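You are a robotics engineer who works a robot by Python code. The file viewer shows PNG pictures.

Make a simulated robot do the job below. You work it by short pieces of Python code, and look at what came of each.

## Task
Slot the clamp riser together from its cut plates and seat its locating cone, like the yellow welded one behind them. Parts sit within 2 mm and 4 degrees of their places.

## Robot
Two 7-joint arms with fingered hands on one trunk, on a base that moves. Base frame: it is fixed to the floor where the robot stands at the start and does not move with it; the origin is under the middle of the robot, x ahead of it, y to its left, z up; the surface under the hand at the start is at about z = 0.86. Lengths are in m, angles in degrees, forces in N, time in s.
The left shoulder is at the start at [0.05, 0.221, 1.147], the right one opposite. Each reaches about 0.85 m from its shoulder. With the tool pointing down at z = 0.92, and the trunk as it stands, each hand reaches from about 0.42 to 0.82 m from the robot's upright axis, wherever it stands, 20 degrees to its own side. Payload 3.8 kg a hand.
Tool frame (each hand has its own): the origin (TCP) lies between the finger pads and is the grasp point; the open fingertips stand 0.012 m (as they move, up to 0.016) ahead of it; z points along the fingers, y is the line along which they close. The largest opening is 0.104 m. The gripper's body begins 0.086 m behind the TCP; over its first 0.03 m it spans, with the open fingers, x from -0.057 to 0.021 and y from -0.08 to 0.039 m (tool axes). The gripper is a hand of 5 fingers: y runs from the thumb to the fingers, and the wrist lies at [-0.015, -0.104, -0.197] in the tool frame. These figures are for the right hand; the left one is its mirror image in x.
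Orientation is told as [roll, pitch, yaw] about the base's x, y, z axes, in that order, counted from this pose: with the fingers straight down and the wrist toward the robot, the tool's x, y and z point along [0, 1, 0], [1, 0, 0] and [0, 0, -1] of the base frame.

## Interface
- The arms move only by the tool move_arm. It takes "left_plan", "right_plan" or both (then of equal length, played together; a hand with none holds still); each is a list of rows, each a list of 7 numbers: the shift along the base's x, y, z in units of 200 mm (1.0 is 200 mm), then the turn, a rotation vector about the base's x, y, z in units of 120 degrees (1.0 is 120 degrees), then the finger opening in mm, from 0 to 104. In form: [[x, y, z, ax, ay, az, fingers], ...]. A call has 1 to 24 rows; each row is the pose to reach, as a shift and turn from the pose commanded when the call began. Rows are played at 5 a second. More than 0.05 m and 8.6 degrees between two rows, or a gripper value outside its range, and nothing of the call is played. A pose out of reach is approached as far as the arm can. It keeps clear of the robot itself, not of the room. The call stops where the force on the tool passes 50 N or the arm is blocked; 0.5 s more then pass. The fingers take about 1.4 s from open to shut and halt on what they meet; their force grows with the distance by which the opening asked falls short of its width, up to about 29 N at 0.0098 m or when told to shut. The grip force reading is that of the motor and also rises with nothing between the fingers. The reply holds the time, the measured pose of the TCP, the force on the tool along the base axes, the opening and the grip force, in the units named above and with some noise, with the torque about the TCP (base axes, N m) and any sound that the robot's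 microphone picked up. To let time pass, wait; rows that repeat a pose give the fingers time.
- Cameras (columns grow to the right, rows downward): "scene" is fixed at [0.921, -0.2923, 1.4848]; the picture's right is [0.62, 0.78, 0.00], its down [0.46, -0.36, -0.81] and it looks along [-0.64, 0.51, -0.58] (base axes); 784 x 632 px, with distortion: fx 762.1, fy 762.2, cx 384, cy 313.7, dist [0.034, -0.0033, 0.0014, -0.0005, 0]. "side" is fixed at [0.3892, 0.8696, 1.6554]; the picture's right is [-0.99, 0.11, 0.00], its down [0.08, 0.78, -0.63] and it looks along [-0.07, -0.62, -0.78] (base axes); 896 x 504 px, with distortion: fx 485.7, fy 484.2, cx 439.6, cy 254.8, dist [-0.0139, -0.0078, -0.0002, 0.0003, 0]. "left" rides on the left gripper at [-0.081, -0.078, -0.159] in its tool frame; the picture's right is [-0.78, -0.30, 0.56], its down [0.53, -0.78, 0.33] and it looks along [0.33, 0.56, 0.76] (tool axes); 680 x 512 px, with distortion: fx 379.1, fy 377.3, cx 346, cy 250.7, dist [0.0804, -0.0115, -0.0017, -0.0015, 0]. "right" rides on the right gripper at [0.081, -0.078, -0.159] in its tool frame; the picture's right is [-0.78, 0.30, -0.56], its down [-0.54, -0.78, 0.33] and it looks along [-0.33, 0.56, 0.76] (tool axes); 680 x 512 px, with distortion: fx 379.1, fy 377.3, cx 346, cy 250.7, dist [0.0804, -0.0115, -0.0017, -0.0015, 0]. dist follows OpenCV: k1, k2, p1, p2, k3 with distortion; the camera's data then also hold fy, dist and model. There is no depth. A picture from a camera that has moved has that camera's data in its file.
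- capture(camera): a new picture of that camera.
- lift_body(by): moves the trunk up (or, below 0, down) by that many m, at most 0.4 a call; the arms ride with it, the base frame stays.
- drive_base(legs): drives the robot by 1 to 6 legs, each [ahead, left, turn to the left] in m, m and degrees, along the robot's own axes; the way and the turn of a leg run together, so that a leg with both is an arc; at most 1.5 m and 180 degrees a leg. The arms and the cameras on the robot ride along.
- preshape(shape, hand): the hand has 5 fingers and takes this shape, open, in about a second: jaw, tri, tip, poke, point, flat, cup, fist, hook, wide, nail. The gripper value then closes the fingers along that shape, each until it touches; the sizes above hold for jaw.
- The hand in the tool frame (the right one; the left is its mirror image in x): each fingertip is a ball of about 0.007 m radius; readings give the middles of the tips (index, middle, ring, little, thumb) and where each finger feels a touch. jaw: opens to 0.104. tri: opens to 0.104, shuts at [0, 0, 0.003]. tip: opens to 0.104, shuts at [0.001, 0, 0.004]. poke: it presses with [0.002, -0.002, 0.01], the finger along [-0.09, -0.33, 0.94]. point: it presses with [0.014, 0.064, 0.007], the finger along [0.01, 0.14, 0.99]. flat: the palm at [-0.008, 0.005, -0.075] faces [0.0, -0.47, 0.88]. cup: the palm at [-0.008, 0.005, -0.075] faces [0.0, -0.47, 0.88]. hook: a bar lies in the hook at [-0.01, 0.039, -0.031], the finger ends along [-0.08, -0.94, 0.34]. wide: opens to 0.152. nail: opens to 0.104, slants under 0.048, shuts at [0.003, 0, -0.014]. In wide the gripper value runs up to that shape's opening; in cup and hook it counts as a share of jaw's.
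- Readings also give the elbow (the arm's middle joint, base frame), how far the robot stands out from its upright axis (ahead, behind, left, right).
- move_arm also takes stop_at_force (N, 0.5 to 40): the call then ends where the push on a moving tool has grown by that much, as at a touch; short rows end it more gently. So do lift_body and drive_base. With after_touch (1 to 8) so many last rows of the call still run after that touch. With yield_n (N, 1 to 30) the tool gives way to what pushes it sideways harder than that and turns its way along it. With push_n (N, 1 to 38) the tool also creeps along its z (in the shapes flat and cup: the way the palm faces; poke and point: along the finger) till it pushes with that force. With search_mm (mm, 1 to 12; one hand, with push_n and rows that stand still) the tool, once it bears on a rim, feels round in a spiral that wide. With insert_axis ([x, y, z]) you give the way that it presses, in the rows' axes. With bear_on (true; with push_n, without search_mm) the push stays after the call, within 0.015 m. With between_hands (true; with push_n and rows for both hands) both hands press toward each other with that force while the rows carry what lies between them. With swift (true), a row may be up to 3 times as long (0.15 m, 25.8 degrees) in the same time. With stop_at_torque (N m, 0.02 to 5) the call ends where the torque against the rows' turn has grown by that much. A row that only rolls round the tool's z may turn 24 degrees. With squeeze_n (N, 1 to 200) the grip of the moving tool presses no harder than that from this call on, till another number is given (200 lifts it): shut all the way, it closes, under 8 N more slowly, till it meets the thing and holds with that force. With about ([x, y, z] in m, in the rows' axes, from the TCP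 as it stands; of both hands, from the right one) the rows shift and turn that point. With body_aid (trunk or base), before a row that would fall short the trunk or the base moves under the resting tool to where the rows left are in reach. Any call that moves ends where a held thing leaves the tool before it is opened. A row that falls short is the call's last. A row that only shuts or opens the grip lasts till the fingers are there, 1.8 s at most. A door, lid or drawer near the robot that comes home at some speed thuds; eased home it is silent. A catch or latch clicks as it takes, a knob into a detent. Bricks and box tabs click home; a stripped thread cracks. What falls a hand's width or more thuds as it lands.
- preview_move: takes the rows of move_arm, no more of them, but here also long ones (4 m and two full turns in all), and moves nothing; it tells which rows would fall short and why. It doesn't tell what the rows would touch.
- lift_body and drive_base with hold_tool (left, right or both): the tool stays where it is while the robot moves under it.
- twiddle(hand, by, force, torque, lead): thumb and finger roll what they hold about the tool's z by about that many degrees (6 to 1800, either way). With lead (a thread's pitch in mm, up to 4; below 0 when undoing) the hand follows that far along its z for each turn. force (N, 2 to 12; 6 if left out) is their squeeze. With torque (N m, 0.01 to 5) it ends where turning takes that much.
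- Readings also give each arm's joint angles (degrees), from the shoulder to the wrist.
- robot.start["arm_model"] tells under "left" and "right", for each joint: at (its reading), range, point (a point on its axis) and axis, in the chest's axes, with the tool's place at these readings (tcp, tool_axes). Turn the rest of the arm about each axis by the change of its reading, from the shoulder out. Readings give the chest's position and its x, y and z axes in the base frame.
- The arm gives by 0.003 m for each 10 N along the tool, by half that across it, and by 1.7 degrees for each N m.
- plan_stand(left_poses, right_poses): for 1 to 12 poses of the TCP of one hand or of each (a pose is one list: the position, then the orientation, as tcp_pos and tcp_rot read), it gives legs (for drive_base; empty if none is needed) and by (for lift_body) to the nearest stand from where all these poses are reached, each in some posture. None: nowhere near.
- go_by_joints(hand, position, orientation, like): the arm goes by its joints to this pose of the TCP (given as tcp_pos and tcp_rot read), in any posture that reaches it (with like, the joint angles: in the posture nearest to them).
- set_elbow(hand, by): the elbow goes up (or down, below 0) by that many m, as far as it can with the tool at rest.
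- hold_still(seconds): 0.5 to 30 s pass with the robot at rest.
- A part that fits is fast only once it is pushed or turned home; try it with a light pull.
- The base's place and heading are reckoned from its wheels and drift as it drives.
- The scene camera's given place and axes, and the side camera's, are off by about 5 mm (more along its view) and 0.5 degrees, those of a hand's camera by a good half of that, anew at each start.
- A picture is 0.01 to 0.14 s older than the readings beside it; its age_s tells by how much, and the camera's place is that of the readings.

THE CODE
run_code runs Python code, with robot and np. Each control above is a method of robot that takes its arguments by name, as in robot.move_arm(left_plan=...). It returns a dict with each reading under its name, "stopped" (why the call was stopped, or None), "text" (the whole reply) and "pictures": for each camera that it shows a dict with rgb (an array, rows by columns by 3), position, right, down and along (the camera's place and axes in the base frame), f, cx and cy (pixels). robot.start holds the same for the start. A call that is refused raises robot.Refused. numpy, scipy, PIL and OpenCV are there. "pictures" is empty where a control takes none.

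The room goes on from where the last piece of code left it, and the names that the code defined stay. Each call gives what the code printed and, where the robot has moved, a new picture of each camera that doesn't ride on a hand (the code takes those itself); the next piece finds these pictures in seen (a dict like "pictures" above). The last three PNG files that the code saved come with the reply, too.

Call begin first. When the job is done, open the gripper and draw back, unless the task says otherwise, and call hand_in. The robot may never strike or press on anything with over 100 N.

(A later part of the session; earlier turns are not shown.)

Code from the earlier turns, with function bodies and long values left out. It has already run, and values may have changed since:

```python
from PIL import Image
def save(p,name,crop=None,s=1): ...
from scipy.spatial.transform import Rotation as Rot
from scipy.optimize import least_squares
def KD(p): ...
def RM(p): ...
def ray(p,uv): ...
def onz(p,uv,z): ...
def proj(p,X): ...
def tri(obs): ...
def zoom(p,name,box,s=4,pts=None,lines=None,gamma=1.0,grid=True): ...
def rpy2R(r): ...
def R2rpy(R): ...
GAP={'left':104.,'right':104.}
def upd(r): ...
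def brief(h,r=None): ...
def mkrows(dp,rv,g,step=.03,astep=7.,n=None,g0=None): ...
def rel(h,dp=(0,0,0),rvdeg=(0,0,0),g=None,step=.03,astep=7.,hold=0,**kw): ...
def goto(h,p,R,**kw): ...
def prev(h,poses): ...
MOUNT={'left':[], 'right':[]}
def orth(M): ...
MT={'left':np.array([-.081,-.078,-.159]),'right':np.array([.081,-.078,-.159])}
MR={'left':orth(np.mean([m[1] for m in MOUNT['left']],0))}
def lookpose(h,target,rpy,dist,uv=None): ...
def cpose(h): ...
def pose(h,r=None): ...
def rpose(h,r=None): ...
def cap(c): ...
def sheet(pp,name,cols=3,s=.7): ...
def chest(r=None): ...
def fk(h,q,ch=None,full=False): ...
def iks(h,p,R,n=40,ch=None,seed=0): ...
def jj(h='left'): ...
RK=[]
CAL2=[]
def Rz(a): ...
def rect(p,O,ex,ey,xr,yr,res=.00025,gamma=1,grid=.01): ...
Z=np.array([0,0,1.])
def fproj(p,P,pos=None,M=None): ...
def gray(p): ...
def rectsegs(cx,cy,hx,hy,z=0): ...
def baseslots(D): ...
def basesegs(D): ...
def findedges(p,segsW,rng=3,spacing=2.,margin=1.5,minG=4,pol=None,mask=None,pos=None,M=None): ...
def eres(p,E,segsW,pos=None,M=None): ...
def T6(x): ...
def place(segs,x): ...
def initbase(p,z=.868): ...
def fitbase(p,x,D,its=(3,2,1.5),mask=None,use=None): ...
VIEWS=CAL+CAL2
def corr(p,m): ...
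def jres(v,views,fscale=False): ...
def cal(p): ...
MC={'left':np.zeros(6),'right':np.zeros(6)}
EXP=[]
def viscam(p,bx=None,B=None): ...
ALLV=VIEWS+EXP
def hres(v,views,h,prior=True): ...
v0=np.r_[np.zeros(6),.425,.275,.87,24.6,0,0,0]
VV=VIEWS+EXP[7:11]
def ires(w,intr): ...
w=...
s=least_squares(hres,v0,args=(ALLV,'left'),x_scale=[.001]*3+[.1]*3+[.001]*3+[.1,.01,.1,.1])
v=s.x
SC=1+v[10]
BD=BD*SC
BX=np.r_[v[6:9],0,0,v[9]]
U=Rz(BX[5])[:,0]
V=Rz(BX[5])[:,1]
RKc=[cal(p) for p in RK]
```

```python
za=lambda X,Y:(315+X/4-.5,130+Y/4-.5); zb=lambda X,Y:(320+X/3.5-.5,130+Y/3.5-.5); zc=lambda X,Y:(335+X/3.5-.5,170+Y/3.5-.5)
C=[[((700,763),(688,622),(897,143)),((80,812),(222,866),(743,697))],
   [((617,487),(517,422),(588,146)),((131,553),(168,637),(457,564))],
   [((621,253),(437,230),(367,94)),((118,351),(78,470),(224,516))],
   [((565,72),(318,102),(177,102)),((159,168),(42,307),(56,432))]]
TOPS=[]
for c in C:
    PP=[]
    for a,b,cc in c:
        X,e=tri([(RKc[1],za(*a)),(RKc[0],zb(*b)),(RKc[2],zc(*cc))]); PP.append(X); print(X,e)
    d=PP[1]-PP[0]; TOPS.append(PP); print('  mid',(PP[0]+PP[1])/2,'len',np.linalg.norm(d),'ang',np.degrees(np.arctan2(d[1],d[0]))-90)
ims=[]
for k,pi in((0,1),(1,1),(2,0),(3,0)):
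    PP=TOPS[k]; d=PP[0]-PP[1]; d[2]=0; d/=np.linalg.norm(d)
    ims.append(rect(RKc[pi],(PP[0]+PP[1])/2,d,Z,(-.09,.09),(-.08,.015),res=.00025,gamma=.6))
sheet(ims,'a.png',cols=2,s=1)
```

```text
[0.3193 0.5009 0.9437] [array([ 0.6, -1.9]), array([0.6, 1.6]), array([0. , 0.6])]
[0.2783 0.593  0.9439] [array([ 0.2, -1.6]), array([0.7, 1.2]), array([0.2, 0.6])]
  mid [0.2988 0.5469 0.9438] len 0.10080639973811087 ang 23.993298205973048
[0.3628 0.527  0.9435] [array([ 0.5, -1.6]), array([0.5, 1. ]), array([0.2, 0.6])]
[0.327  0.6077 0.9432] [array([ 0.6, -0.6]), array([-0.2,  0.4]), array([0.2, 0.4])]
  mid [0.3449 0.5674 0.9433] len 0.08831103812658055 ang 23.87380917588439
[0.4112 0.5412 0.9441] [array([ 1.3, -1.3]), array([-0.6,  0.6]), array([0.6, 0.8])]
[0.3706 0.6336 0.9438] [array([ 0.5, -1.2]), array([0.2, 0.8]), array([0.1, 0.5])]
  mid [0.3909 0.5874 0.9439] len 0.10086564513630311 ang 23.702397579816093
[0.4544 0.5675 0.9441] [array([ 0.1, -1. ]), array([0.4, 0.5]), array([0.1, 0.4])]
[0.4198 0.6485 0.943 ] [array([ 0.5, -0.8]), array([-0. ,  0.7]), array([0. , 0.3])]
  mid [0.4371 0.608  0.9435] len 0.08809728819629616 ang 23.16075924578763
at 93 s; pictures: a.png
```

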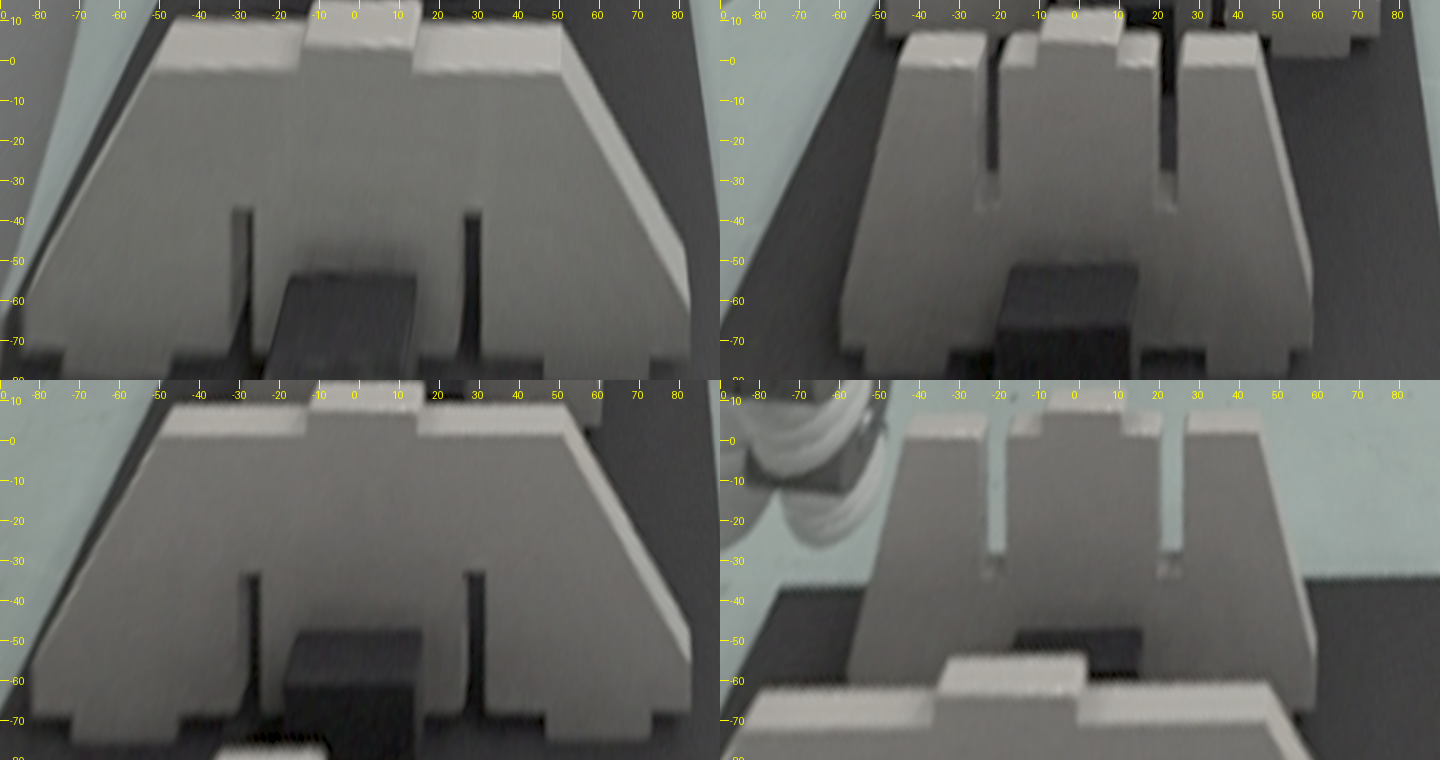

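```python
r=goto('left',[.45,.30,1.03],[0,0,24]); jj()
ims=[]
for sh in('jaw','tri','tip'):
    r=upd(robot.preshape(shape=sh,hand='left')); GAP['left']=104
    for g in(25,5):
        r=rel('left',g=g,hold=2); print(sh,g,r['left_finger_gap'],r['left_gripper_force'],np.array(r['left_fingertips'])*1e3)
    ims.append(Image.fromarray(cap('left')['rgb']).crop((150,112,550,512)))
    ims.append(Image.fromarray(cap('scene')['rgb']).crop((430,80,630,280)).resize((400,400),Image.BICUBIC))
    ims.append(Image.fromarray(cap('side')['rgb']).crop((330,140,490,300)).resize((400,400),Image.BICUBIC))
sheet(ims,'a.png',cols=3,s=1)
```

```text
[57.8, 12.4, -35.3, 90.9, 19.3, -96.9, 34.7] [0.0819, 0.3417, 1.0544] [-0.0674, -0.0174, 1.2099] None
jaw 25 0.0241 0.0 [[ -5.8  18.8   4. ]
 [ 10.2  19.    4.4]
 [ 27.4  19.5  -0.1]
 [ 42.5  22.3 -12.1]
 [ -0.1 -19.9   2.5]]
jaw 5 0.0049 0.0 [[ -6.2  10.2   4.5]
 [ 11.    8.9   4.2]
 [ 27.2  10.2   0. ]
 [ 43.   11.7 -12.5]
 [ -0.3  -9.2   2.8]]
tri 25 0.0233 0.0 [[ -9.2  19.4   3.9]
 [  8.6  19.1   3.9]
 [ 24.7  -7.  -55.9]
 [ 36.1  -7.8 -62.4]
 [  0.1 -21.2   3.5]]
tri 5 0.0052 0.0 [[ -9.    9.9   4.2]
 [  7.2   9.5   4.1]
 [ 24.8  -6.6 -54.9]
 [ 36.1  -7.8 -62.4]
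 [ -0.1 -11.7   2.8]]
tip 25 0.0241 0.0 [[ -0.2  18.4   3.5]
 [  8.9  -3.5 -47.6]
 [ 24.8  -6.6 -54.9]
 [ 36.1  -7.8 -62.4]
 [  0.1 -20.9   3.1]]
tip 5 0.0049 0.0 [[ -0.9   9.8   3.4]
 [  8.9  -3.5 -47.6]
 [ 24.8  -6.6 -54.9]
 [ 36.3  -8.2 -62.2]
 [ -0.1  -9.3   3.4]]
at 109 s; pictures: scene, side, a.png
```

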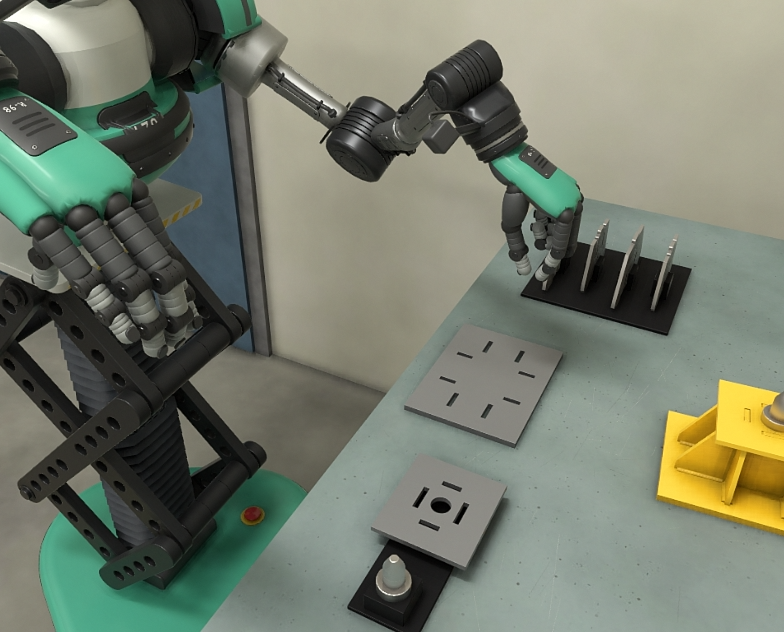

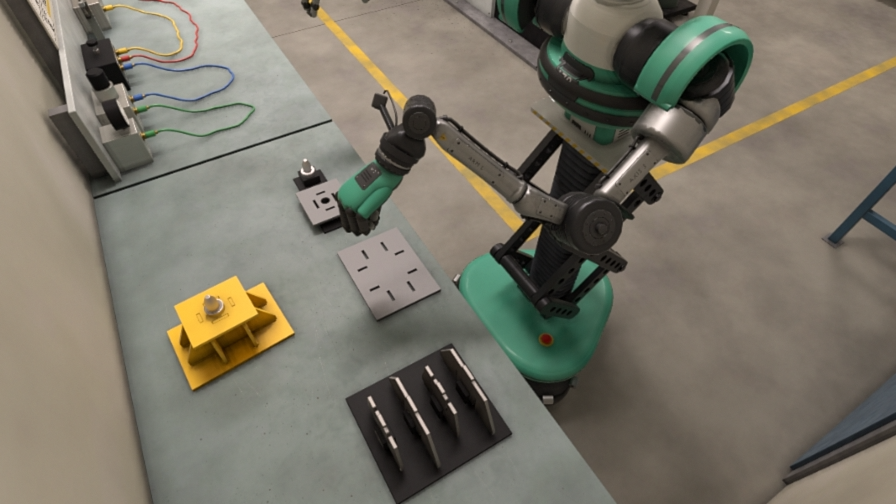

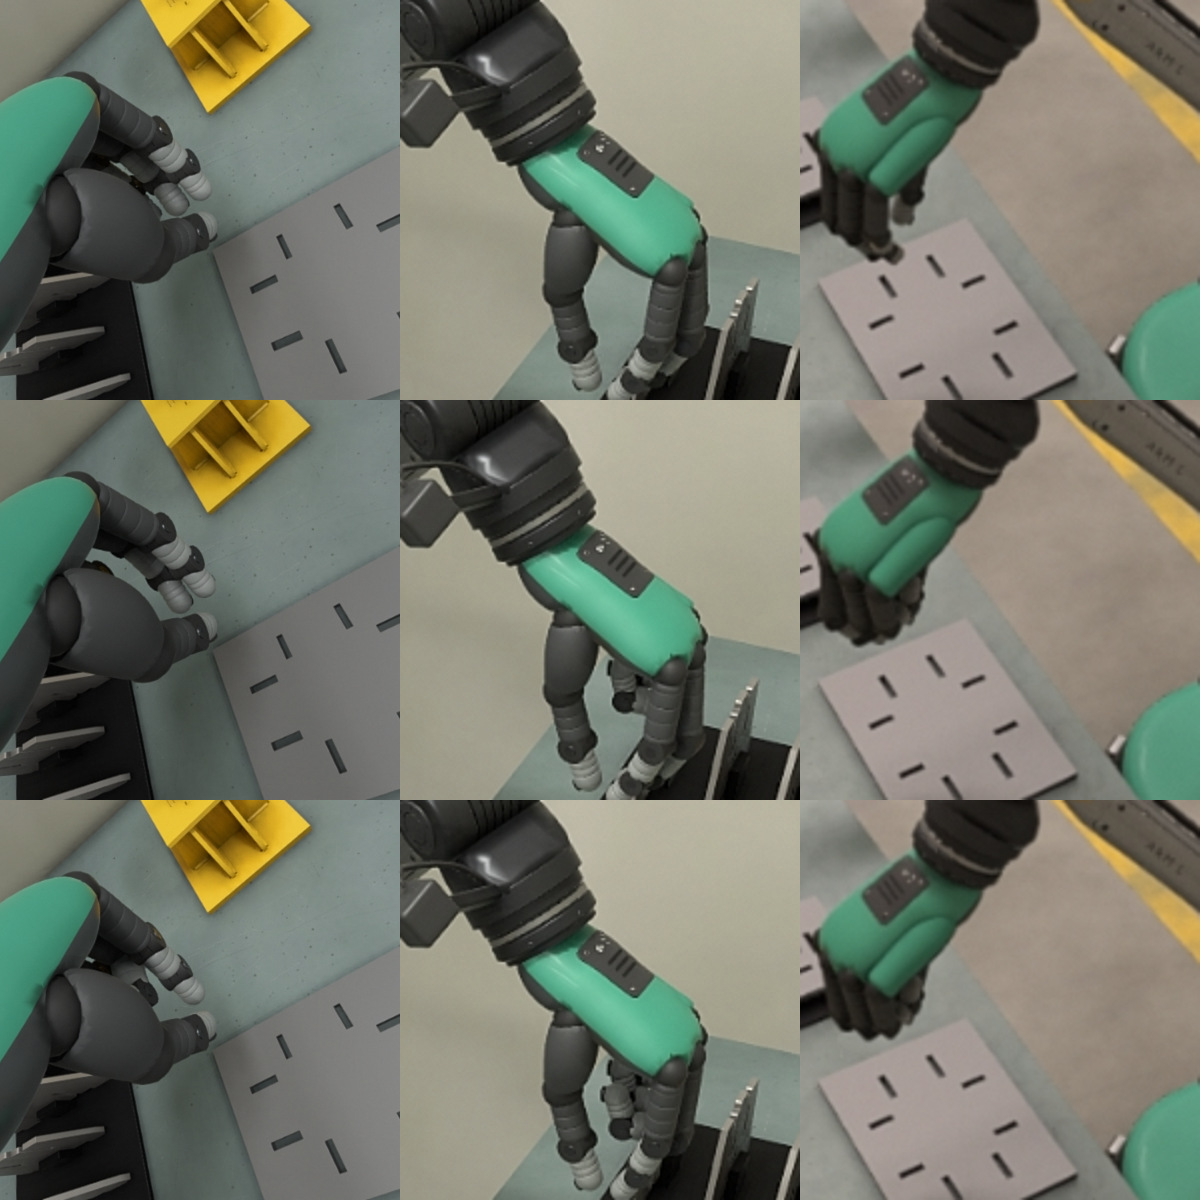

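```python
from matplotlib.path import Path as MPath
# params: H, top half, bottom half, end height, tab in, tab out, tab depth, top tab half, top tab h, notch centre, notch half, notch end z, thickness
WD={'L':np.array([.070,.0505,.0825,.012,.046,.072,.0065,.014,.0055,.028,.003,.035,.005]),
    'S':np.array([.070,.044,.0585,.012,.032,.052,.0065,.010,.0055,.022,.003,.035,.005])}
def outline(kind,D=None):
    H,a,b,e,t0,t1,td,tt,th,nc,nh,nz,T=WD[kind] if D is None else D
    if kind=='L': half=[(nc-nh,0),(nc-nh,nz),(nc+nh,nz),(nc+nh,0),(t0,0),(t0,-td),(t1,-td),(t1,0),(b,0),(b,e),(a,H),(tt,H),(tt,H+th)]
    else: half=[(t0,0),(t0,-td),(t1,-td),(t1,0),(b,0),(b,e),(a,H),(nc+nh,H),(nc+nh,nz),(nc-nh,nz),(nc-nh,H),(tt,H),(tt,H+th)]
    return np.array(half+[(-x,z) for x,z in half[::-1]]),T
def websegs(kind,D=None):
    P,T=outline(kind,D); n=len(P); f=lambda i,y:[P[i%n,0],y,P[i%n,1]]
    return np.array([(f(i,-T/2),f(i+1,-T/2)) for i in range(n)]+[(f(i,T/2),f(i+1,T/2)) for i in range(n)]+[(f(i,-T/2),f(i,T/2)) for i in range(n)])
def hidden(cam,P,kind,x,D=None,grow=0):
    t,R=T6(x); O,T=outline(kind,D); path=MPath(O); c=(cam-t)@R; Q=(P-t)@R; hid=np.zeros(len(P),bool)
    for y in np.linspace(-T/2+2e-4,T/2-2e-4,5):
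        lam=(y-c[1])/(Q[:,1]-c[1]+1e-12); I=c+lam[:,None]*(Q-c); dist=(1-lam)*np.linalg.norm(Q-c,axis=1)
        hid|=(lam>0)&(dist>1e-4)&path.contains_points(I[:,[0,2]],radius=grow-2e-5)
    return hid
def epts(E,S):
    i=E[:,0].astype(int); return S[i,0]+E[:,1:2]*(S[i,1]-S[i,0])
def webedges(p,kind,x,others=(),rng=2,mask=None,D=None,zmin=None,minG=4,spacing=2.,excl=None):
    S0_=websegs(kind,D); S=place(S0_,x); E=findedges(p,S,rng=rng,mask=mask,minG=minG,spacing=spacing)
    if len(E)==0: return E
    P=epts(E,S); ok=~hidden(p['position'],P,kind,x,D)
    for k2,x2 in others: ok&=~hidden(p['position'],P,k2,x2,grow=.004)
    if zmin is not None: ok&=P[:,2]>zmin
    if excl is not None: ok&=~excl(epts(E,S0_))
    # drop points whose twin edge on the other face is closer than 2.2 px
    n=len(S0_)//3; i=E[:,0].astype(int); tw=np.where(i<n,i+n,np.where(i<2*n,i-n,i)); E2=E.copy(); E2[:,0]=tw; P2=epts(E2,S)
    d=np.abs(((fproj(p,P2)-fproj(p,P))*E[:,4:6]).sum(1)); ok&=~((i<2*n)&(d<2.2)&~hidden(p['position'],P2,kind,x,D))
    return E[ok]
KINDS=['L','S','L','S']; RX=[]
for PP in TOPS:
    d=PP[1]-PP[0]; ang=np.degrees(np.arctan2(d[1],d[0])); RX.append(np.r_[(PP[0]+PP[1])/2+U*.0025-Z*.07,0,0,ang])
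RX=np.array(RX); dv=np.zeros((3,3))
clampx=lambda Q:(np.abs(Q[:,0])<.021)&(Q[:,2]<.03)
def shifted(p,d): q=dict(p); q['position']=p['position']+d; return q
for it,rng in enumerate((3,2,2,1.5)):
    EE=[[webedges(shifted(p,dv[j]),KINDS[k],RX[k],[(KINDS[o],RX[o]) for o in range(4) if o!=k],rng=rng,excl=clampx) for k in range(4)] for j,p in enumerate(RKc)]
    def f(w):
        X=w[:24].reshape(4,6); d=w[24:33].reshape(3,3); D={'L':w[33:46],'S':w[46:59]}; SS=[place(websegs(KINDS[k],D[KINDS[k]]),X[k]) for k in range(4)]
        return np.concatenate([eres(shifted(p,d[j]),EE[j][k],SS[k]) for j,p in enumerate(RKc) for k in range(4)]+[d.ravel()/.001*.3,(D['L']-WD['L'])/.003*.3,(D['S']-WD['S'])/.003*.3,[(D['L'][9]-BD[1])/1e-5,(D['S'][9]-BD[4])/1e-5,((D['L'][4]+D['L'][5])/2-BD[5])/1e-5,((D['S'][4]+D['S'][5])/2-BD[0])/1e-5,(D['L'][0]-D['S'][0])/1e-5]])
    s=least_squares(f,np.r_[RX.ravel(),dv.ravel(),WD['L'],WD['S']],loss='soft_l1',f_scale=.3,x_scale=([.001]*3+[.5]*3)*4+[.001]*35,max_nfev=20)
    w=s.x; RX=w[:24].reshape(4,6); dv=w[24:33].reshape(3,3); WD={'L':w[33:46],'S':w[46:59]}
print(RX,dv*1e3,WD['L']*1e3,WD['S']*1e3,np.median(np.abs(s.fun)),sep='\n')
zoom(RKc[0],'a.png',(320,130,640,440),3.5,gamma=.65,pts=np.concatenate([e[:,2:4] for e in EE[0]]))
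```

```text
Traceback (most recent call last):
  File "code26", line 2, in <module>
    from matplotlib.path import Path as MPath
ModuleNotFoundError: No module named 'matplotlib'
at 109 s; pictures: none, as the robot has not moved
```

```python
WD={'L':np.array([.070,.0505,.0825,.012,.046,.072,.0065,.014,.0055,.028,.003,.035,.005]),
    'S':np.array([.070,.044,.0585,.012,.032,.052,.0065,.010,.0055,.022,.003,.035,.005])}
def outline(kind,D=None):
    H,a,b,e,t0,t1,td,tt,th,nc,nh,nz,T=WD[kind] if D is None else D
    if kind=='L': half=[(nc-nh,0),(nc-nh,nz),(nc+nh,nz),(nc+nh,0),(t0,0),(t0,-td),(t1,-td),(t1,0),(b,0),(b,e),(a,H),(tt,H),(tt,H+th)]
    else: half=[(t0,0),(t0,-td),(t1,-td),(t1,0),(b,0),(b,e),(a,H),(nc+nh,H),(nc+nh,nz),(nc-nh,nz),(nc-nh,H),(tt,H),(tt,H+th)]
    return np.array(half+[(-x,z) for x,z in half[::-1]]),T
def websegs(kind,D=None):
    P,T=outline(kind,D); n=len(P); f=lambda i,y:[P[i%n,0],y,P[i%n,1]]
    return np.array([(f(i,-T/2),f(i+1,-T/2)) for i in range(n)]+[(f(i,T/2),f(i+1,T/2)) for i in range(n)]+[(f(i,-T/2),f(i,T/2)) for i in range(n)])
def sdist(O,Q):
    A=O;B=np.roll(O,-1,0); d=B-A; t=np.clip(((Q[:,None]-A)*d).sum(2)/(d*d).sum(1),0,1); dist=np.linalg.norm(Q[:,None]-A-t[...,None]*d,axis=2).min(1)
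    c=((A[:,1]>Q[:,None,1])!=(B[:,1]>Q[:,None,1]))&(Q[:,None,0]<d[:,0]*(Q[:,None,1]-A[:,1])/(d[:,1]+1e-15)+A[:,0])
    return np.where(c.sum(1)%2==1,dist,-dist)
def hidden(cam,P,kind,x,D=None,grow=0):
    t,R=T6(x); O,T=outline(kind,D); c=(cam-t)@R; Q=(P-t)@R; hid=np.zeros(len(P),bool)
    for y in np.linspace(-T/2+2e-4,T/2-2e-4,5):
        lam=(y-c[1])/(Q[:,1]-c[1]+1e-12); I=c+lam[:,None]*(Q-c); dist=(1-lam)*np.linalg.norm(Q-c,axis=1)
        hid|=(lam>0)&(dist>1e-4)&(sdist(O,I[:,[0,2]])>1e-5-grow)
    return hid
def epts(E,S):
    i=E[:,0].astype(int); return S[i,0]+E[:,1:2]*(S[i,1]-S[i,0])
def webedges(p,kind,x,others=(),rng=2,mask=None,D=None,zmin=None,minG=4,spacing=2.,excl=None):
    S0_=websegs(kind,D); S=place(S0_,x); E=findedges(p,S,rng=rng,mask=mask,minG=minG,spacing=spacing)
    if len(E)==0: return E
    P=epts(E,S); ok=~hidden(p['position'],P,kind,x,D)
    for k2,x2 in others: ok&=~hidden(p['position'],P,k2,x2,grow=.002)
    if zmin is not None: ok&=P[:,2]>zmin
    if excl is not None: ok&=~excl(epts(E,S0_))
    n=len(S0_)//3; i=E[:,0].astype(int); tw=np.where(i<n,i+n,np.where(i<2*n,i-n,i)); E2=E.copy(); E2[:,0]=tw; P2=epts(E2,S)
    d=np.abs(((fproj(p,P2)-fproj(p,P))*E[:,4:6]).sum(1)); ok&=~((i<2*n)&(d<2.2)&~hidden(p['position'],P2,kind,x,D))
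    return E[ok]
KINDS=['L','S','L','S']; RX=[]
for PP in TOPS:
    d=PP[1]-PP[0]; ang=np.degrees(np.arctan2(d[1],d[0])); RX.append(np.r_[(PP[0]+PP[1])/2+U*.0025-Z*.07,0,0,ang])
RX=np.array(RX); dv=np.zeros((3,3))
clampx=lambda Q:(np.abs(Q[:,0])<.021)&(Q[:,2]<.03)
def shifted(p,d): q=dict(p); q['position']=p['position']+d; return q
for p in RKc: gray(p)
for it,rng in enumerate((3,2,2,1.5)):
    EE=[[webedges(shifted(p,dv[j]),KINDS[k],RX[k],[(KINDS[o],RX[o]) for o in range(4) if o!=k],rng=rng,excl=clampx) for k in range(4)] for j,p in enumerate(RKc)]
    def f(w):
        X=w[:24].reshape(4,6); d=w[24:33].reshape(3,3); D={'L':w[33:46],'S':w[46:59]}; SS=[place(websegs(KINDS[k],D[KINDS[k]]),X[k]) for k in range(4)]
        return np.concatenate([eres(shifted(p,d[j]),EE[j][k],SS[k]) for j,p in enumerate(RKc) for k in range(4)]+[d.ravel()/.001*.3,(D['L']-WD['L'])/.003*.3,(D['S']-WD['S'])/.003*.3,[(D['L'][9]-BD[1])/1e-5,(D['S'][9]-BD[4])/1e-5,((D['L'][4]+D['L'][5])/2-BD[5])/1e-5,((D['S'][4]+D['S'][5])/2-BD[0])/1e-5,(D['L'][0]-D['S'][0])/1e-5]])
    s=least_squares(f,np.r_[RX.ravel(),dv.ravel(),WD['L'],WD['S']],loss='soft_l1',f_scale=.3,x_scale=([.001]*3+[.5]*3)*4+[.001]*35,max_nfev=20)
    w=s.x; RX=w[:24].reshape(4,6); dv=w[24:33].reshape(3,3); WD={'L':w[33:46],'S':w[46:59]}
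print(RX,dv*1e3,WD['L']*1e3,WD['S']*1e3,np.median(np.abs(s.fun)),sep='\n')
zoom(RKc[0],'a.png',(320,130,640,440),3.5,gamma=.65,pts=np.concatenate([e[:,2:4] for e in EE[0]]))
```

```text
[[  0.3006   0.5478   0.8763  -0.1429  -0.2502 113.863 ]
 [  0.3463   0.5679   0.8766  -0.2358  -0.1322 113.8839]
 [  0.3919   0.588    0.8769  -0.2935  -0.0715 113.7916]
 [  0.4377   0.6083   0.8767  -0.397   -0.0444 113.844 ]]
[[-1.0805  0.434  -0.102 ]
 [ 1.0469  0.2649  0.5069]
 [ 0.0108 -0.8649 -0.3745]]
[69.8135 49.9989 82.0774 11.5467 46.0415 71.8044  6.9539 13.4798  5.9883 27.9809  2.803  35.3576  5.0764]
[69.8135 43.9307 58.0943 11.1976 32.0235 51.865   6.7307  9.6138  6.0171 21.9583  2.9999 34.1998  5.1596]
0.10092405026354027
at 109 s; pictures: a.png
```

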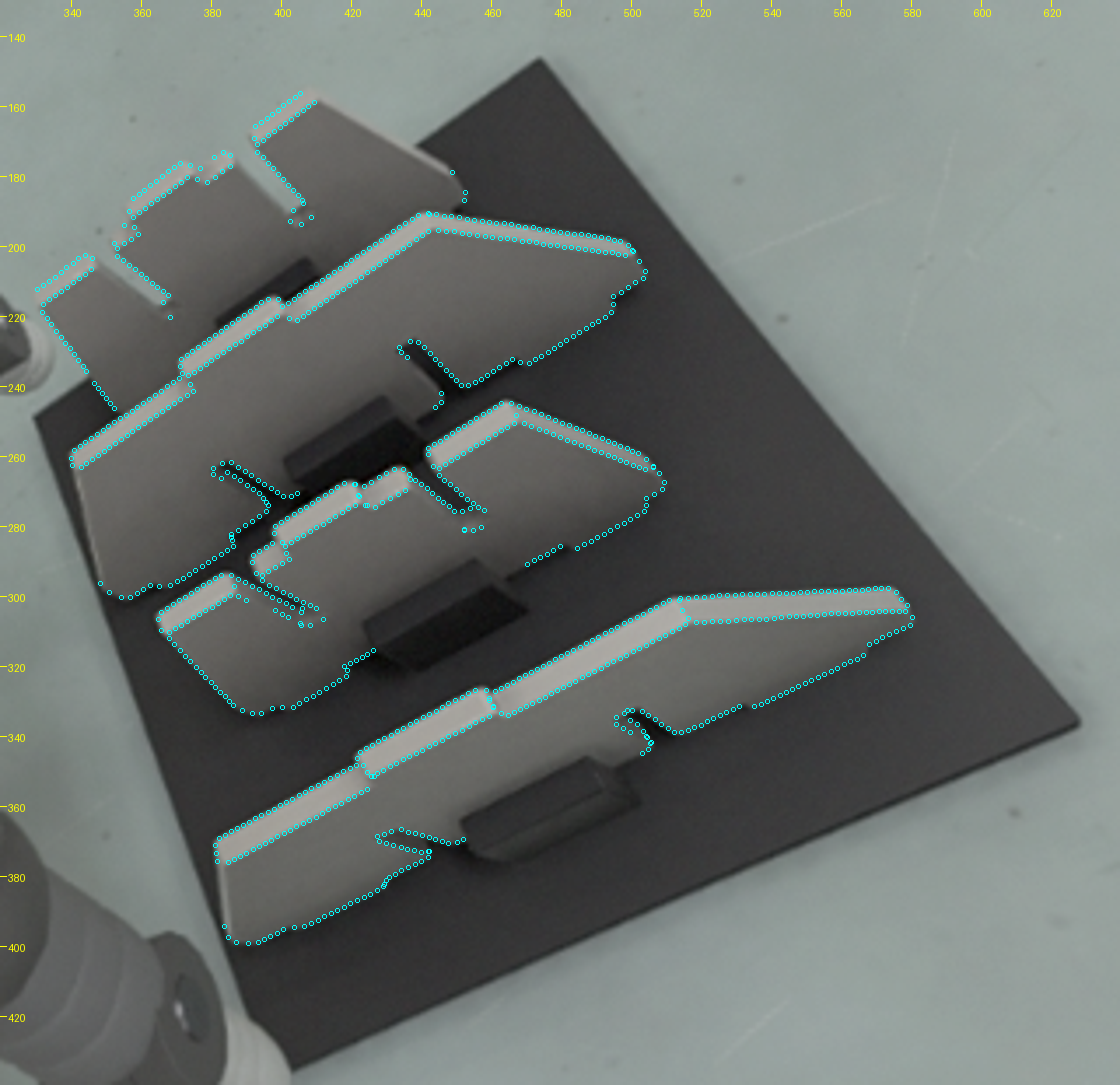

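```python
WD={'L':np.array([70,50,82,11.5,46,72,7,13.5,6,28,2.9,35.4,5.05])/1e3,'S':np.array([70,44,58,11.5,32,52,7,9.6,6,22,2.9,34.5,5.05])/1e3}
BD=np.array([42,28,10.4,2.92,22,59,13.4,2.92,70,95])/1e3
r=upd(robot.preshape(shape='tri',hand='left')); GAP['left']=104
r=goto('left',[.33,.55,1.06],[0,0,24],g=26); jj()
jj('right')
r=goto('right',[.50,-.17,1.10],[0,0,24]); jj('right')
r=upd(robot.set_elbow(hand='right',by=-0.15)); jj('right')
```

```text
[50.8, 38.3, -10.9, 90.3, 39.6, -92.6, 8.6] [-0.025, 0.4391, 1.069] [-0.0673, -0.0174, 1.21] None
[23.2, 104.4, 7.6, 115.1, -81.6, 73.6, -153.1] [0.182, -0.4539, 1.2882] [-0.0673, -0.0174, 1.21] None
[30.9, 101.2, -14.8, 119.4, -92.7, 62.6, -149.9] [0.184, -0.4636, 1.2631] [-0.0667, -0.0178, 1.2081] None
[102.5, 92.3, -79.8, 119.4, -98.8, 73.0, -150.9] [0.1959, -0.4582, 1.2052] [-0.0671, -0.0171, 1.2022] None
at 118 s; pictures: scene, side
```

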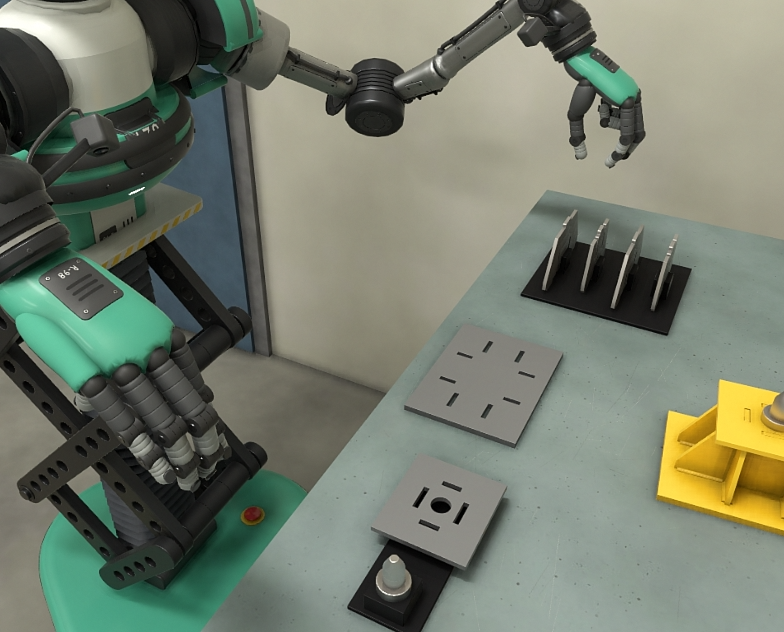

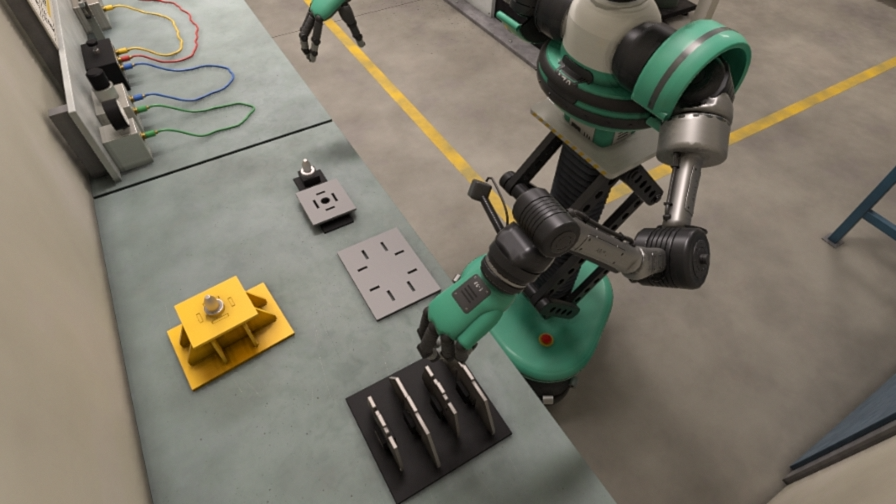

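```python
r=goto('right',[.49,-.05,1.08],[0,0,24]); jj('right')
r=upd(robot.set_elbow(hand='right',by=-0.1)); jj('right')
TC=np.array([.475,.04,.90])
c1=[lookpose('right',TC+V*(-.03),a,d,uv) for a,d,uv in [([0,0,24],.33,(230,280)),([0,0,70],.33,(230,280)),([10,20,50],.30,(230,280))]]
c2=[lookpose('right',BX[:3],a,d) for a,d in [([0,0,24],.33),([0,0,65],.33),([0,0,65],.43),([0,0,105],.35),([0,20,60],.33),([10,20,24],.32),([15,15,0],.36)]]
for a in c1+c2: print(a[0])
prev('right',c1+c2)
```

```text
[98.7, 73.4, -79.7, 120.4, -110.0, 76.3, -130.9] [0.2749, -0.3977, 1.211] [-0.0654, -0.016, 1.2002] None
[54.9, 60.5, -28.9, 120.5, -122.2, 93.1, -139.2] [0.2888, -0.3702, 1.1153] [-0.0641, -0.0147, 1.2009] None
[ 0.4578 -0.0422  1.0425]
[ 0.5062 -0.0467  1.0425]
[ 0.5348 -0.0261  1.0125]
[0.3656 0.1886 0.9978]
[0.4344 0.1722 0.9978]
[0.4059 0.1308 1.0843]
[0.4968 0.1937 1.0151]
[0.4498 0.2134 1.0194]
[0.4162 0.1887 0.999 ]
[0.3596 0.1835 1.0267]
right hand would fall short: row 2, 3, 7, 8 (row 2: joint 7 at its end (1 is at the shoulder); short by 0.016 m and 15.0 degrees; another posture of the arm reaches the last pose; with body_aid the robot looks for a place from which the rows are in reach)
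right fingertips at the last pose, as now bent (base frame): [[0.415, 0.189, 1.01], [0.414, 0.173, 1.005], [0.414, 0.155, 1.004], [0.416, 0.136, 1.019], [0.302, 0.183, 1.041]]
at 121 s; pictures: scene, side
```

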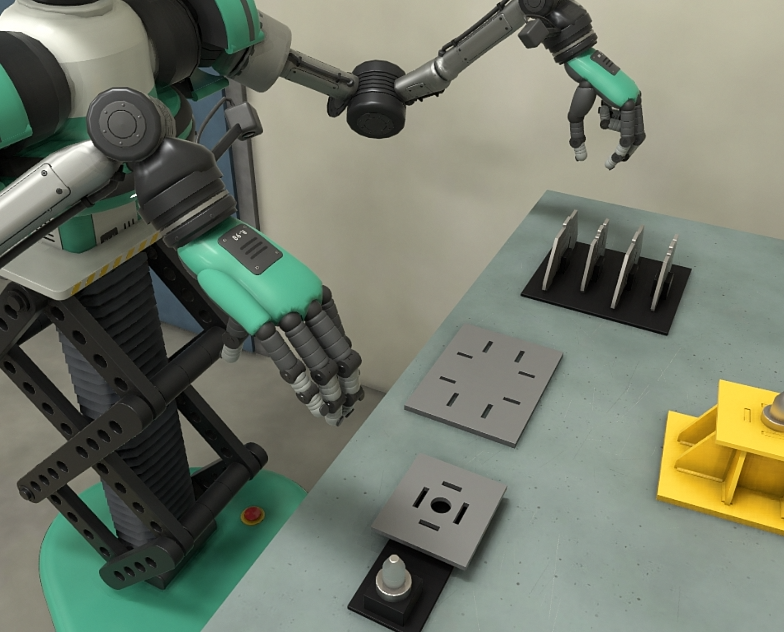

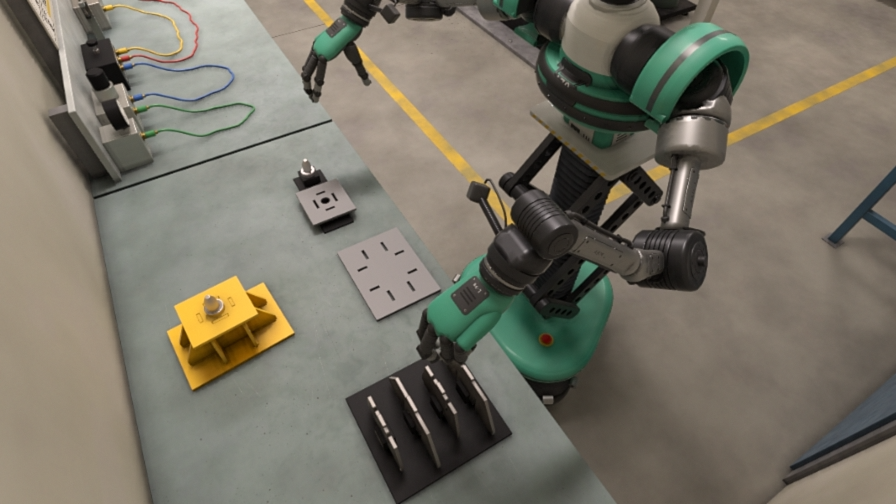

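```python
c1=[lookpose('right',TC+V*(-.03),a,d,uv) for a,d,uv in [([0,0,24],.33,(230,280)),([0,0,50],.31,(230,280)),([15,10,10],.30,(230,280))]]
c2=[lookpose('right',BX[:3],a,d) for a,d in [([0,0,24],.33),([0,0,65],.33),([0,0,65],.43),([0,0,85],.35),([0,15,50],.33),([10,20,24],.32),([15,15,0],.36)]]
TP=[];CALR=[]
for a in c1:
    r=goto('right',*a); jj('right'); TP.append(cap('right'))
r=goto('right',[.42,.08,1.06],[0,0,24])
for a in c2:
    r=goto('right',*a); jj('right'); CALR.append(cap('right'))
sheet(TP+CALR,'a.png',cols=4,s=.55)
for p in CALR:
    x,sc=initbase(p); x,E,sd=fitbase(p,x,BD); p['bx']=x;p['bE']=E; print(p['id'],round(sc,2),x,len(E),round(sd,2))
```

```text
[46.4, 63.7, -28.4, 128.4, -124.9, 89.9, -133.1] [0.27, -0.3843, 1.108] [-0.0659, -0.0169, 1.2016] None
[43.7, 65.5, -26.5, 116.1, -108.6, 74.6, -168.8] [0.2667, -0.3949, 1.1119] [-0.0657, -0.0166, 1.2016] None
[38.3, 66.1, -24.0, 118.9, -116.5, 82.5, -122.0] [0.255, -0.4017, 1.107] [-0.0656, -0.0174, 1.2034] None
[76.0, 25.3, -72.3, 112.5, -139.8, 97.7, -104.2] [0.3459, -0.1798, 1.1169] [-0.0657, -0.0159, 1.2031] None
[75.8, 38.1, -67.6, 102.4, -115.4, 67.7, -159.2] [0.344, -0.2475, 1.1293] [-0.0657, -0.0161, 1.2031] None
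[82.2, 44.1, -61.4, 112.0, -106.4, 77.7, -156.0] [0.3436, -0.274, 1.1626] [-0.0658, -0.0162, 1.2031] None
[99.8, 44.1, -87.8, 100.8, -89.7, 58.1, -172.8] [0.3518, -0.2713, 1.2152] [-0.0648, -0.0154, 1.2004] None
[102.6, 24.4, -94.1, 85.3, -96.4, 71.8, -142.0] [0.354, -0.173, 1.2308] [-0.0653, -0.0148, 1.2012] None
[100.6, 28.9, -94.6, 90.4, -96.8, 72.7, -111.9] [0.354, -0.1938, 1.2233] [-0.0664, -0.0173, 1.2047] None
[107.7, 31.7, -96.6, 110.7, -105.0, 79.8, -67.4] [0.3513, -0.2067, 1.251] [-0.0641, -0.0143, 1.2003] None
51 0.66 [ 0.4272  0.2715  0.8646  0.2698 -0.3139 24.6513] 242 0.12
52 0.63 [ 0.4263  0.2737  0.8632  0.2539 -0.0524 24.5333] 244 0.11
53 0.72 [ 0.4259  0.2745  0.8632  0.332  -0.0971 24.5789] 175 0.14
54 0.72 [ 0.4256  0.2742  0.8646  0.4088 -0.084  24.7675] 202 0.15
55 0.56 [ 0.4252  0.2718  0.8626  0.3943 -0.0131 24.5131] 252 0.09
56 0.61 [ 0.4252  0.2724  0.8625  0.2743 -0.3003 24.4358] 261 0.11
57 0.7 [ 0.4262  0.2714  0.8631  0.0405 -0.319  24.4974] 228 0.15
at 144 s; pictures: scene, side, a.png
```

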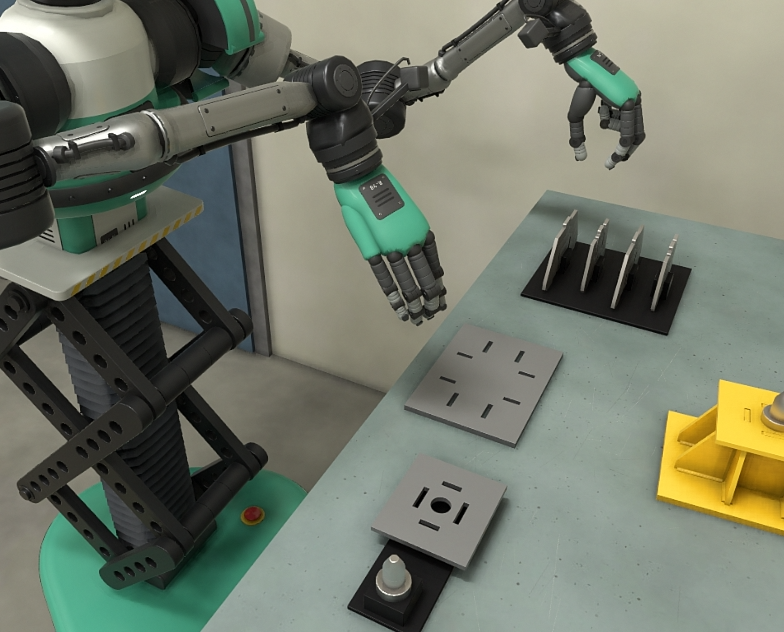

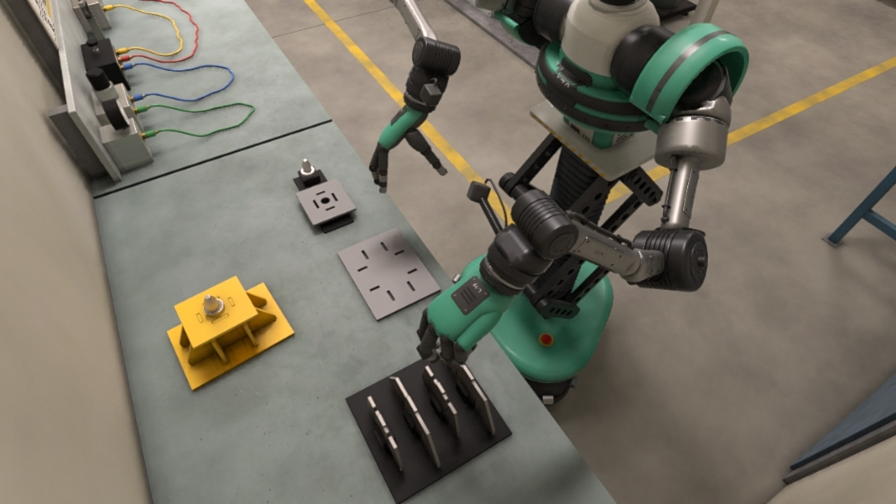

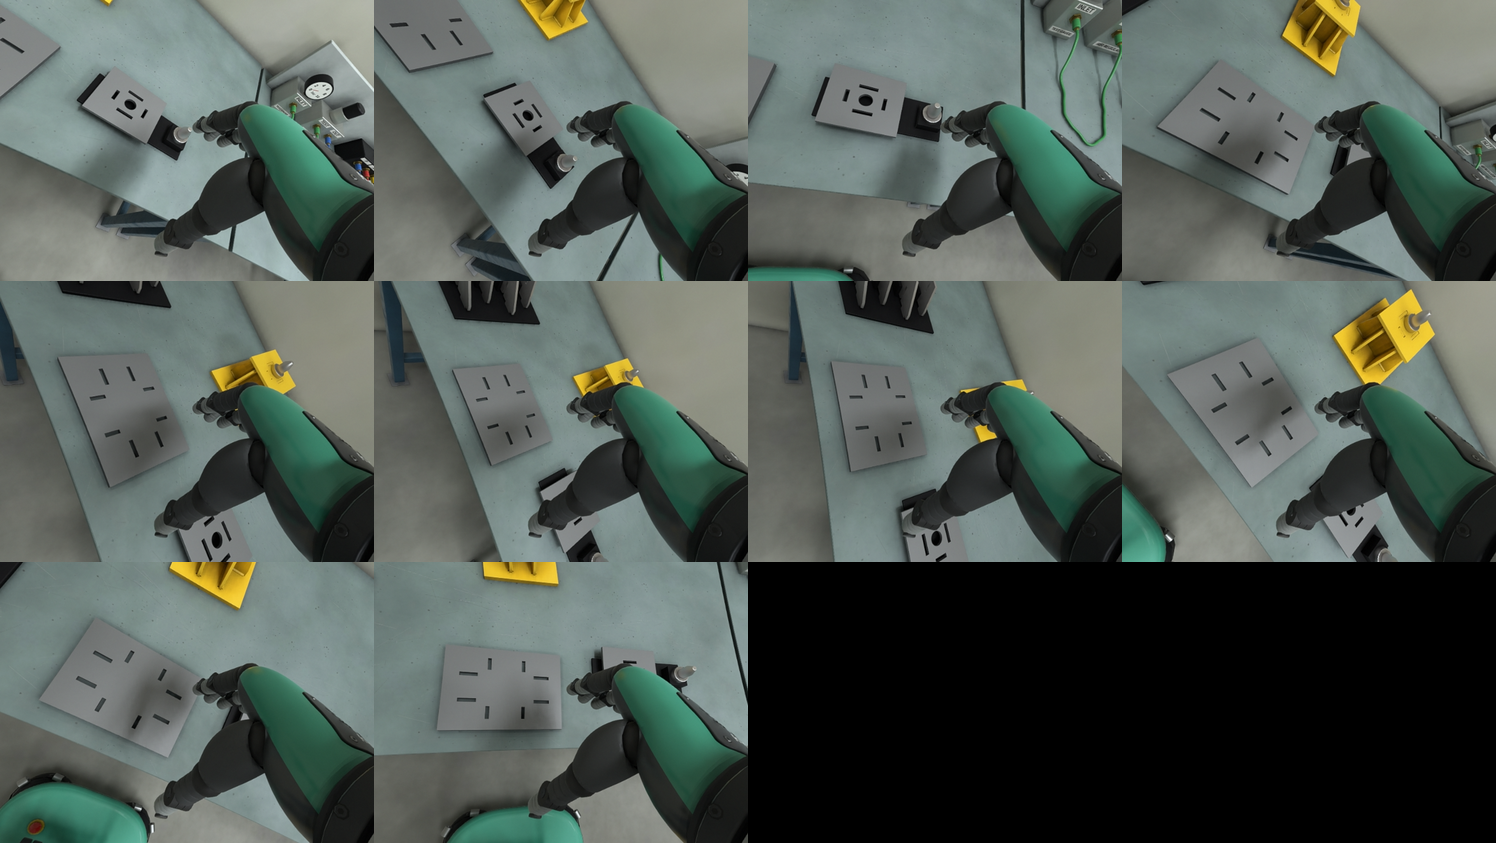

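```python
for p in ALLV:
    x,E,sd=fitbase(p,p['bx'],BD); p['bx']=x;p['bE']=E
def both(w):
    b=np.r_[w[12:16],0,0,0]
    return np.r_[hres(np.r_[w[:6],b],ALLV,'left'),hres(np.r_[w[6:12],b],CALR,'right')]
s=least_squares(both,np.r_[np.zeros(12),.425,.275,.87,24.6],x_scale=([.001]*3+[.1]*3)*2+[.001]*3+[.1]); w=s.x
k=np.array([1e3,1e3,1e3,1,1,1]); print(w[:6]*k,w[6:12]*k,w[12:],np.std(s.fun))
print(np.round(s.fun[:150].reshape(-1,6)*[.6,.6,.6,.07,.07,.07],2)[:10]); print(np.round(s.fun[158:-8].reshape(-1,6)*[.6,.6,.6,.07,.07,.07],2))
s2=least_squares(lambda w:hres(np.r_[w[:6],w[6:10],0,0,0],CALR,'right'),np.r_[np.zeros(6),.425,.275,.87,24.6],x_scale=[.001]*3+[.1]*3+[.001]*3+[.1]); print('right alone',s2.x[:6]*k,s2.x[6:],np.std(s2.fun))
s3=least_squares(lambda w:hres(np.r_[w[:6],w[6:10],0,0,0],ALLV,'left'),np.r_[np.zeros(6),.425,.275,.87,24.6],x_scale=[.001]*3+[.1]*3+[.001]*3+[.1]); print('left alone',s3.x[:6]*k,s3.x[6:],np.std(s3.fun))
print(np.mean([m[0] for m in MOUNT['left']],0),np.mean([m[0] for m in MOUNT['right']],0))
```

```text
[ 3.8566 -0.6614 -7.1272  0.1054  0.2109  0.3834] [-0.5158 -2.4896 -7.514  -0.4431  0.1284  0.0573] [ 0.4225  0.2718  0.8695 24.2798] 1.0209271075790503
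[[-0.83  1.04 -1.9   0.11 -0.07  0.07]
 [ 0.95  0.35  0.28 -0.07  0.09  0.09]
 [-0.3   0.32  0.18  0.03 -0.    0.13]
 [-0.84 -0.51  1.    0.03 -0.1  -0.04]
 [-0.1  -0.73 -0.48 -0.06  0.08  0.04]
 [ 0.7   0.21 -1.33 -0.06  0.    0.01]
 [-0.08  0.96 -0.09 -0.08  0.1  -0.01]
 [ 1.57  0.47 -0.11 -0.17  0.01 -0.1 ]
 [ 1.49  0.9  -0.43 -0.23 -0.06 -0.01]
 [-0.54 -0.74 -0.19  0.    0.08 -0.03]]
[[-0.26  0.09 -0.52 -0.09  0.02 -0.04]
 [ 0.03  0.58  0.59  0.06  0.01  0.08]
 [ 0.    0.59  0.92 -0.02  0.02  0.03]
 [-0.45  1.47 -0.45 -0.11  0.04 -0.16]
 [ 0.23  0.31  0.48  0.01 -0.11  0.04]
 [-0.74 -1.13  0.11  0.01 -0.01  0.04]
 [-1.58 -0.4  -0.56  0.09 -0.06 -0.02]]
right alone [ 0.5189 -1.5978 -5.4446 -0.3663  0.0854 -0.0821] [ 0.4241  0.2711  0.868  24.4479] 0.7630569550245878
left alone [ 2.7842 -0.2697 -8.6864  0.1836  0.2628  0.5055] [ 0.4216  0.2722  0.8712 24.1237] 0.9835805837572366
[-0.0802 -0.0789 -0.1598] [ 0.0817 -0.0781 -0.1589]
at 144 s; pictures: none, as the robot has not moved
```

```python
MC={'left':w[:6].copy(),'right':w[6:12].copy()}; BX=np.r_[w[12:15],0,0,w[15]]; U=Rz(BX[5])[:,0];V=Rz(BX[5])[:,1]
TPc=[cal(p) for p in TP]
zoom(TPc[2],'a.png',(100,100,380,280),4,gamma=.7)
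zoom(TPc[1],'b.png',(170,130,390,360),4,gamma=.7)
zoom(CAL2[3],'c.png',(10,0,280,210),4,gamma=.8)
```

```text
at 144 s; pictures: a.png, b.png, c.png
```

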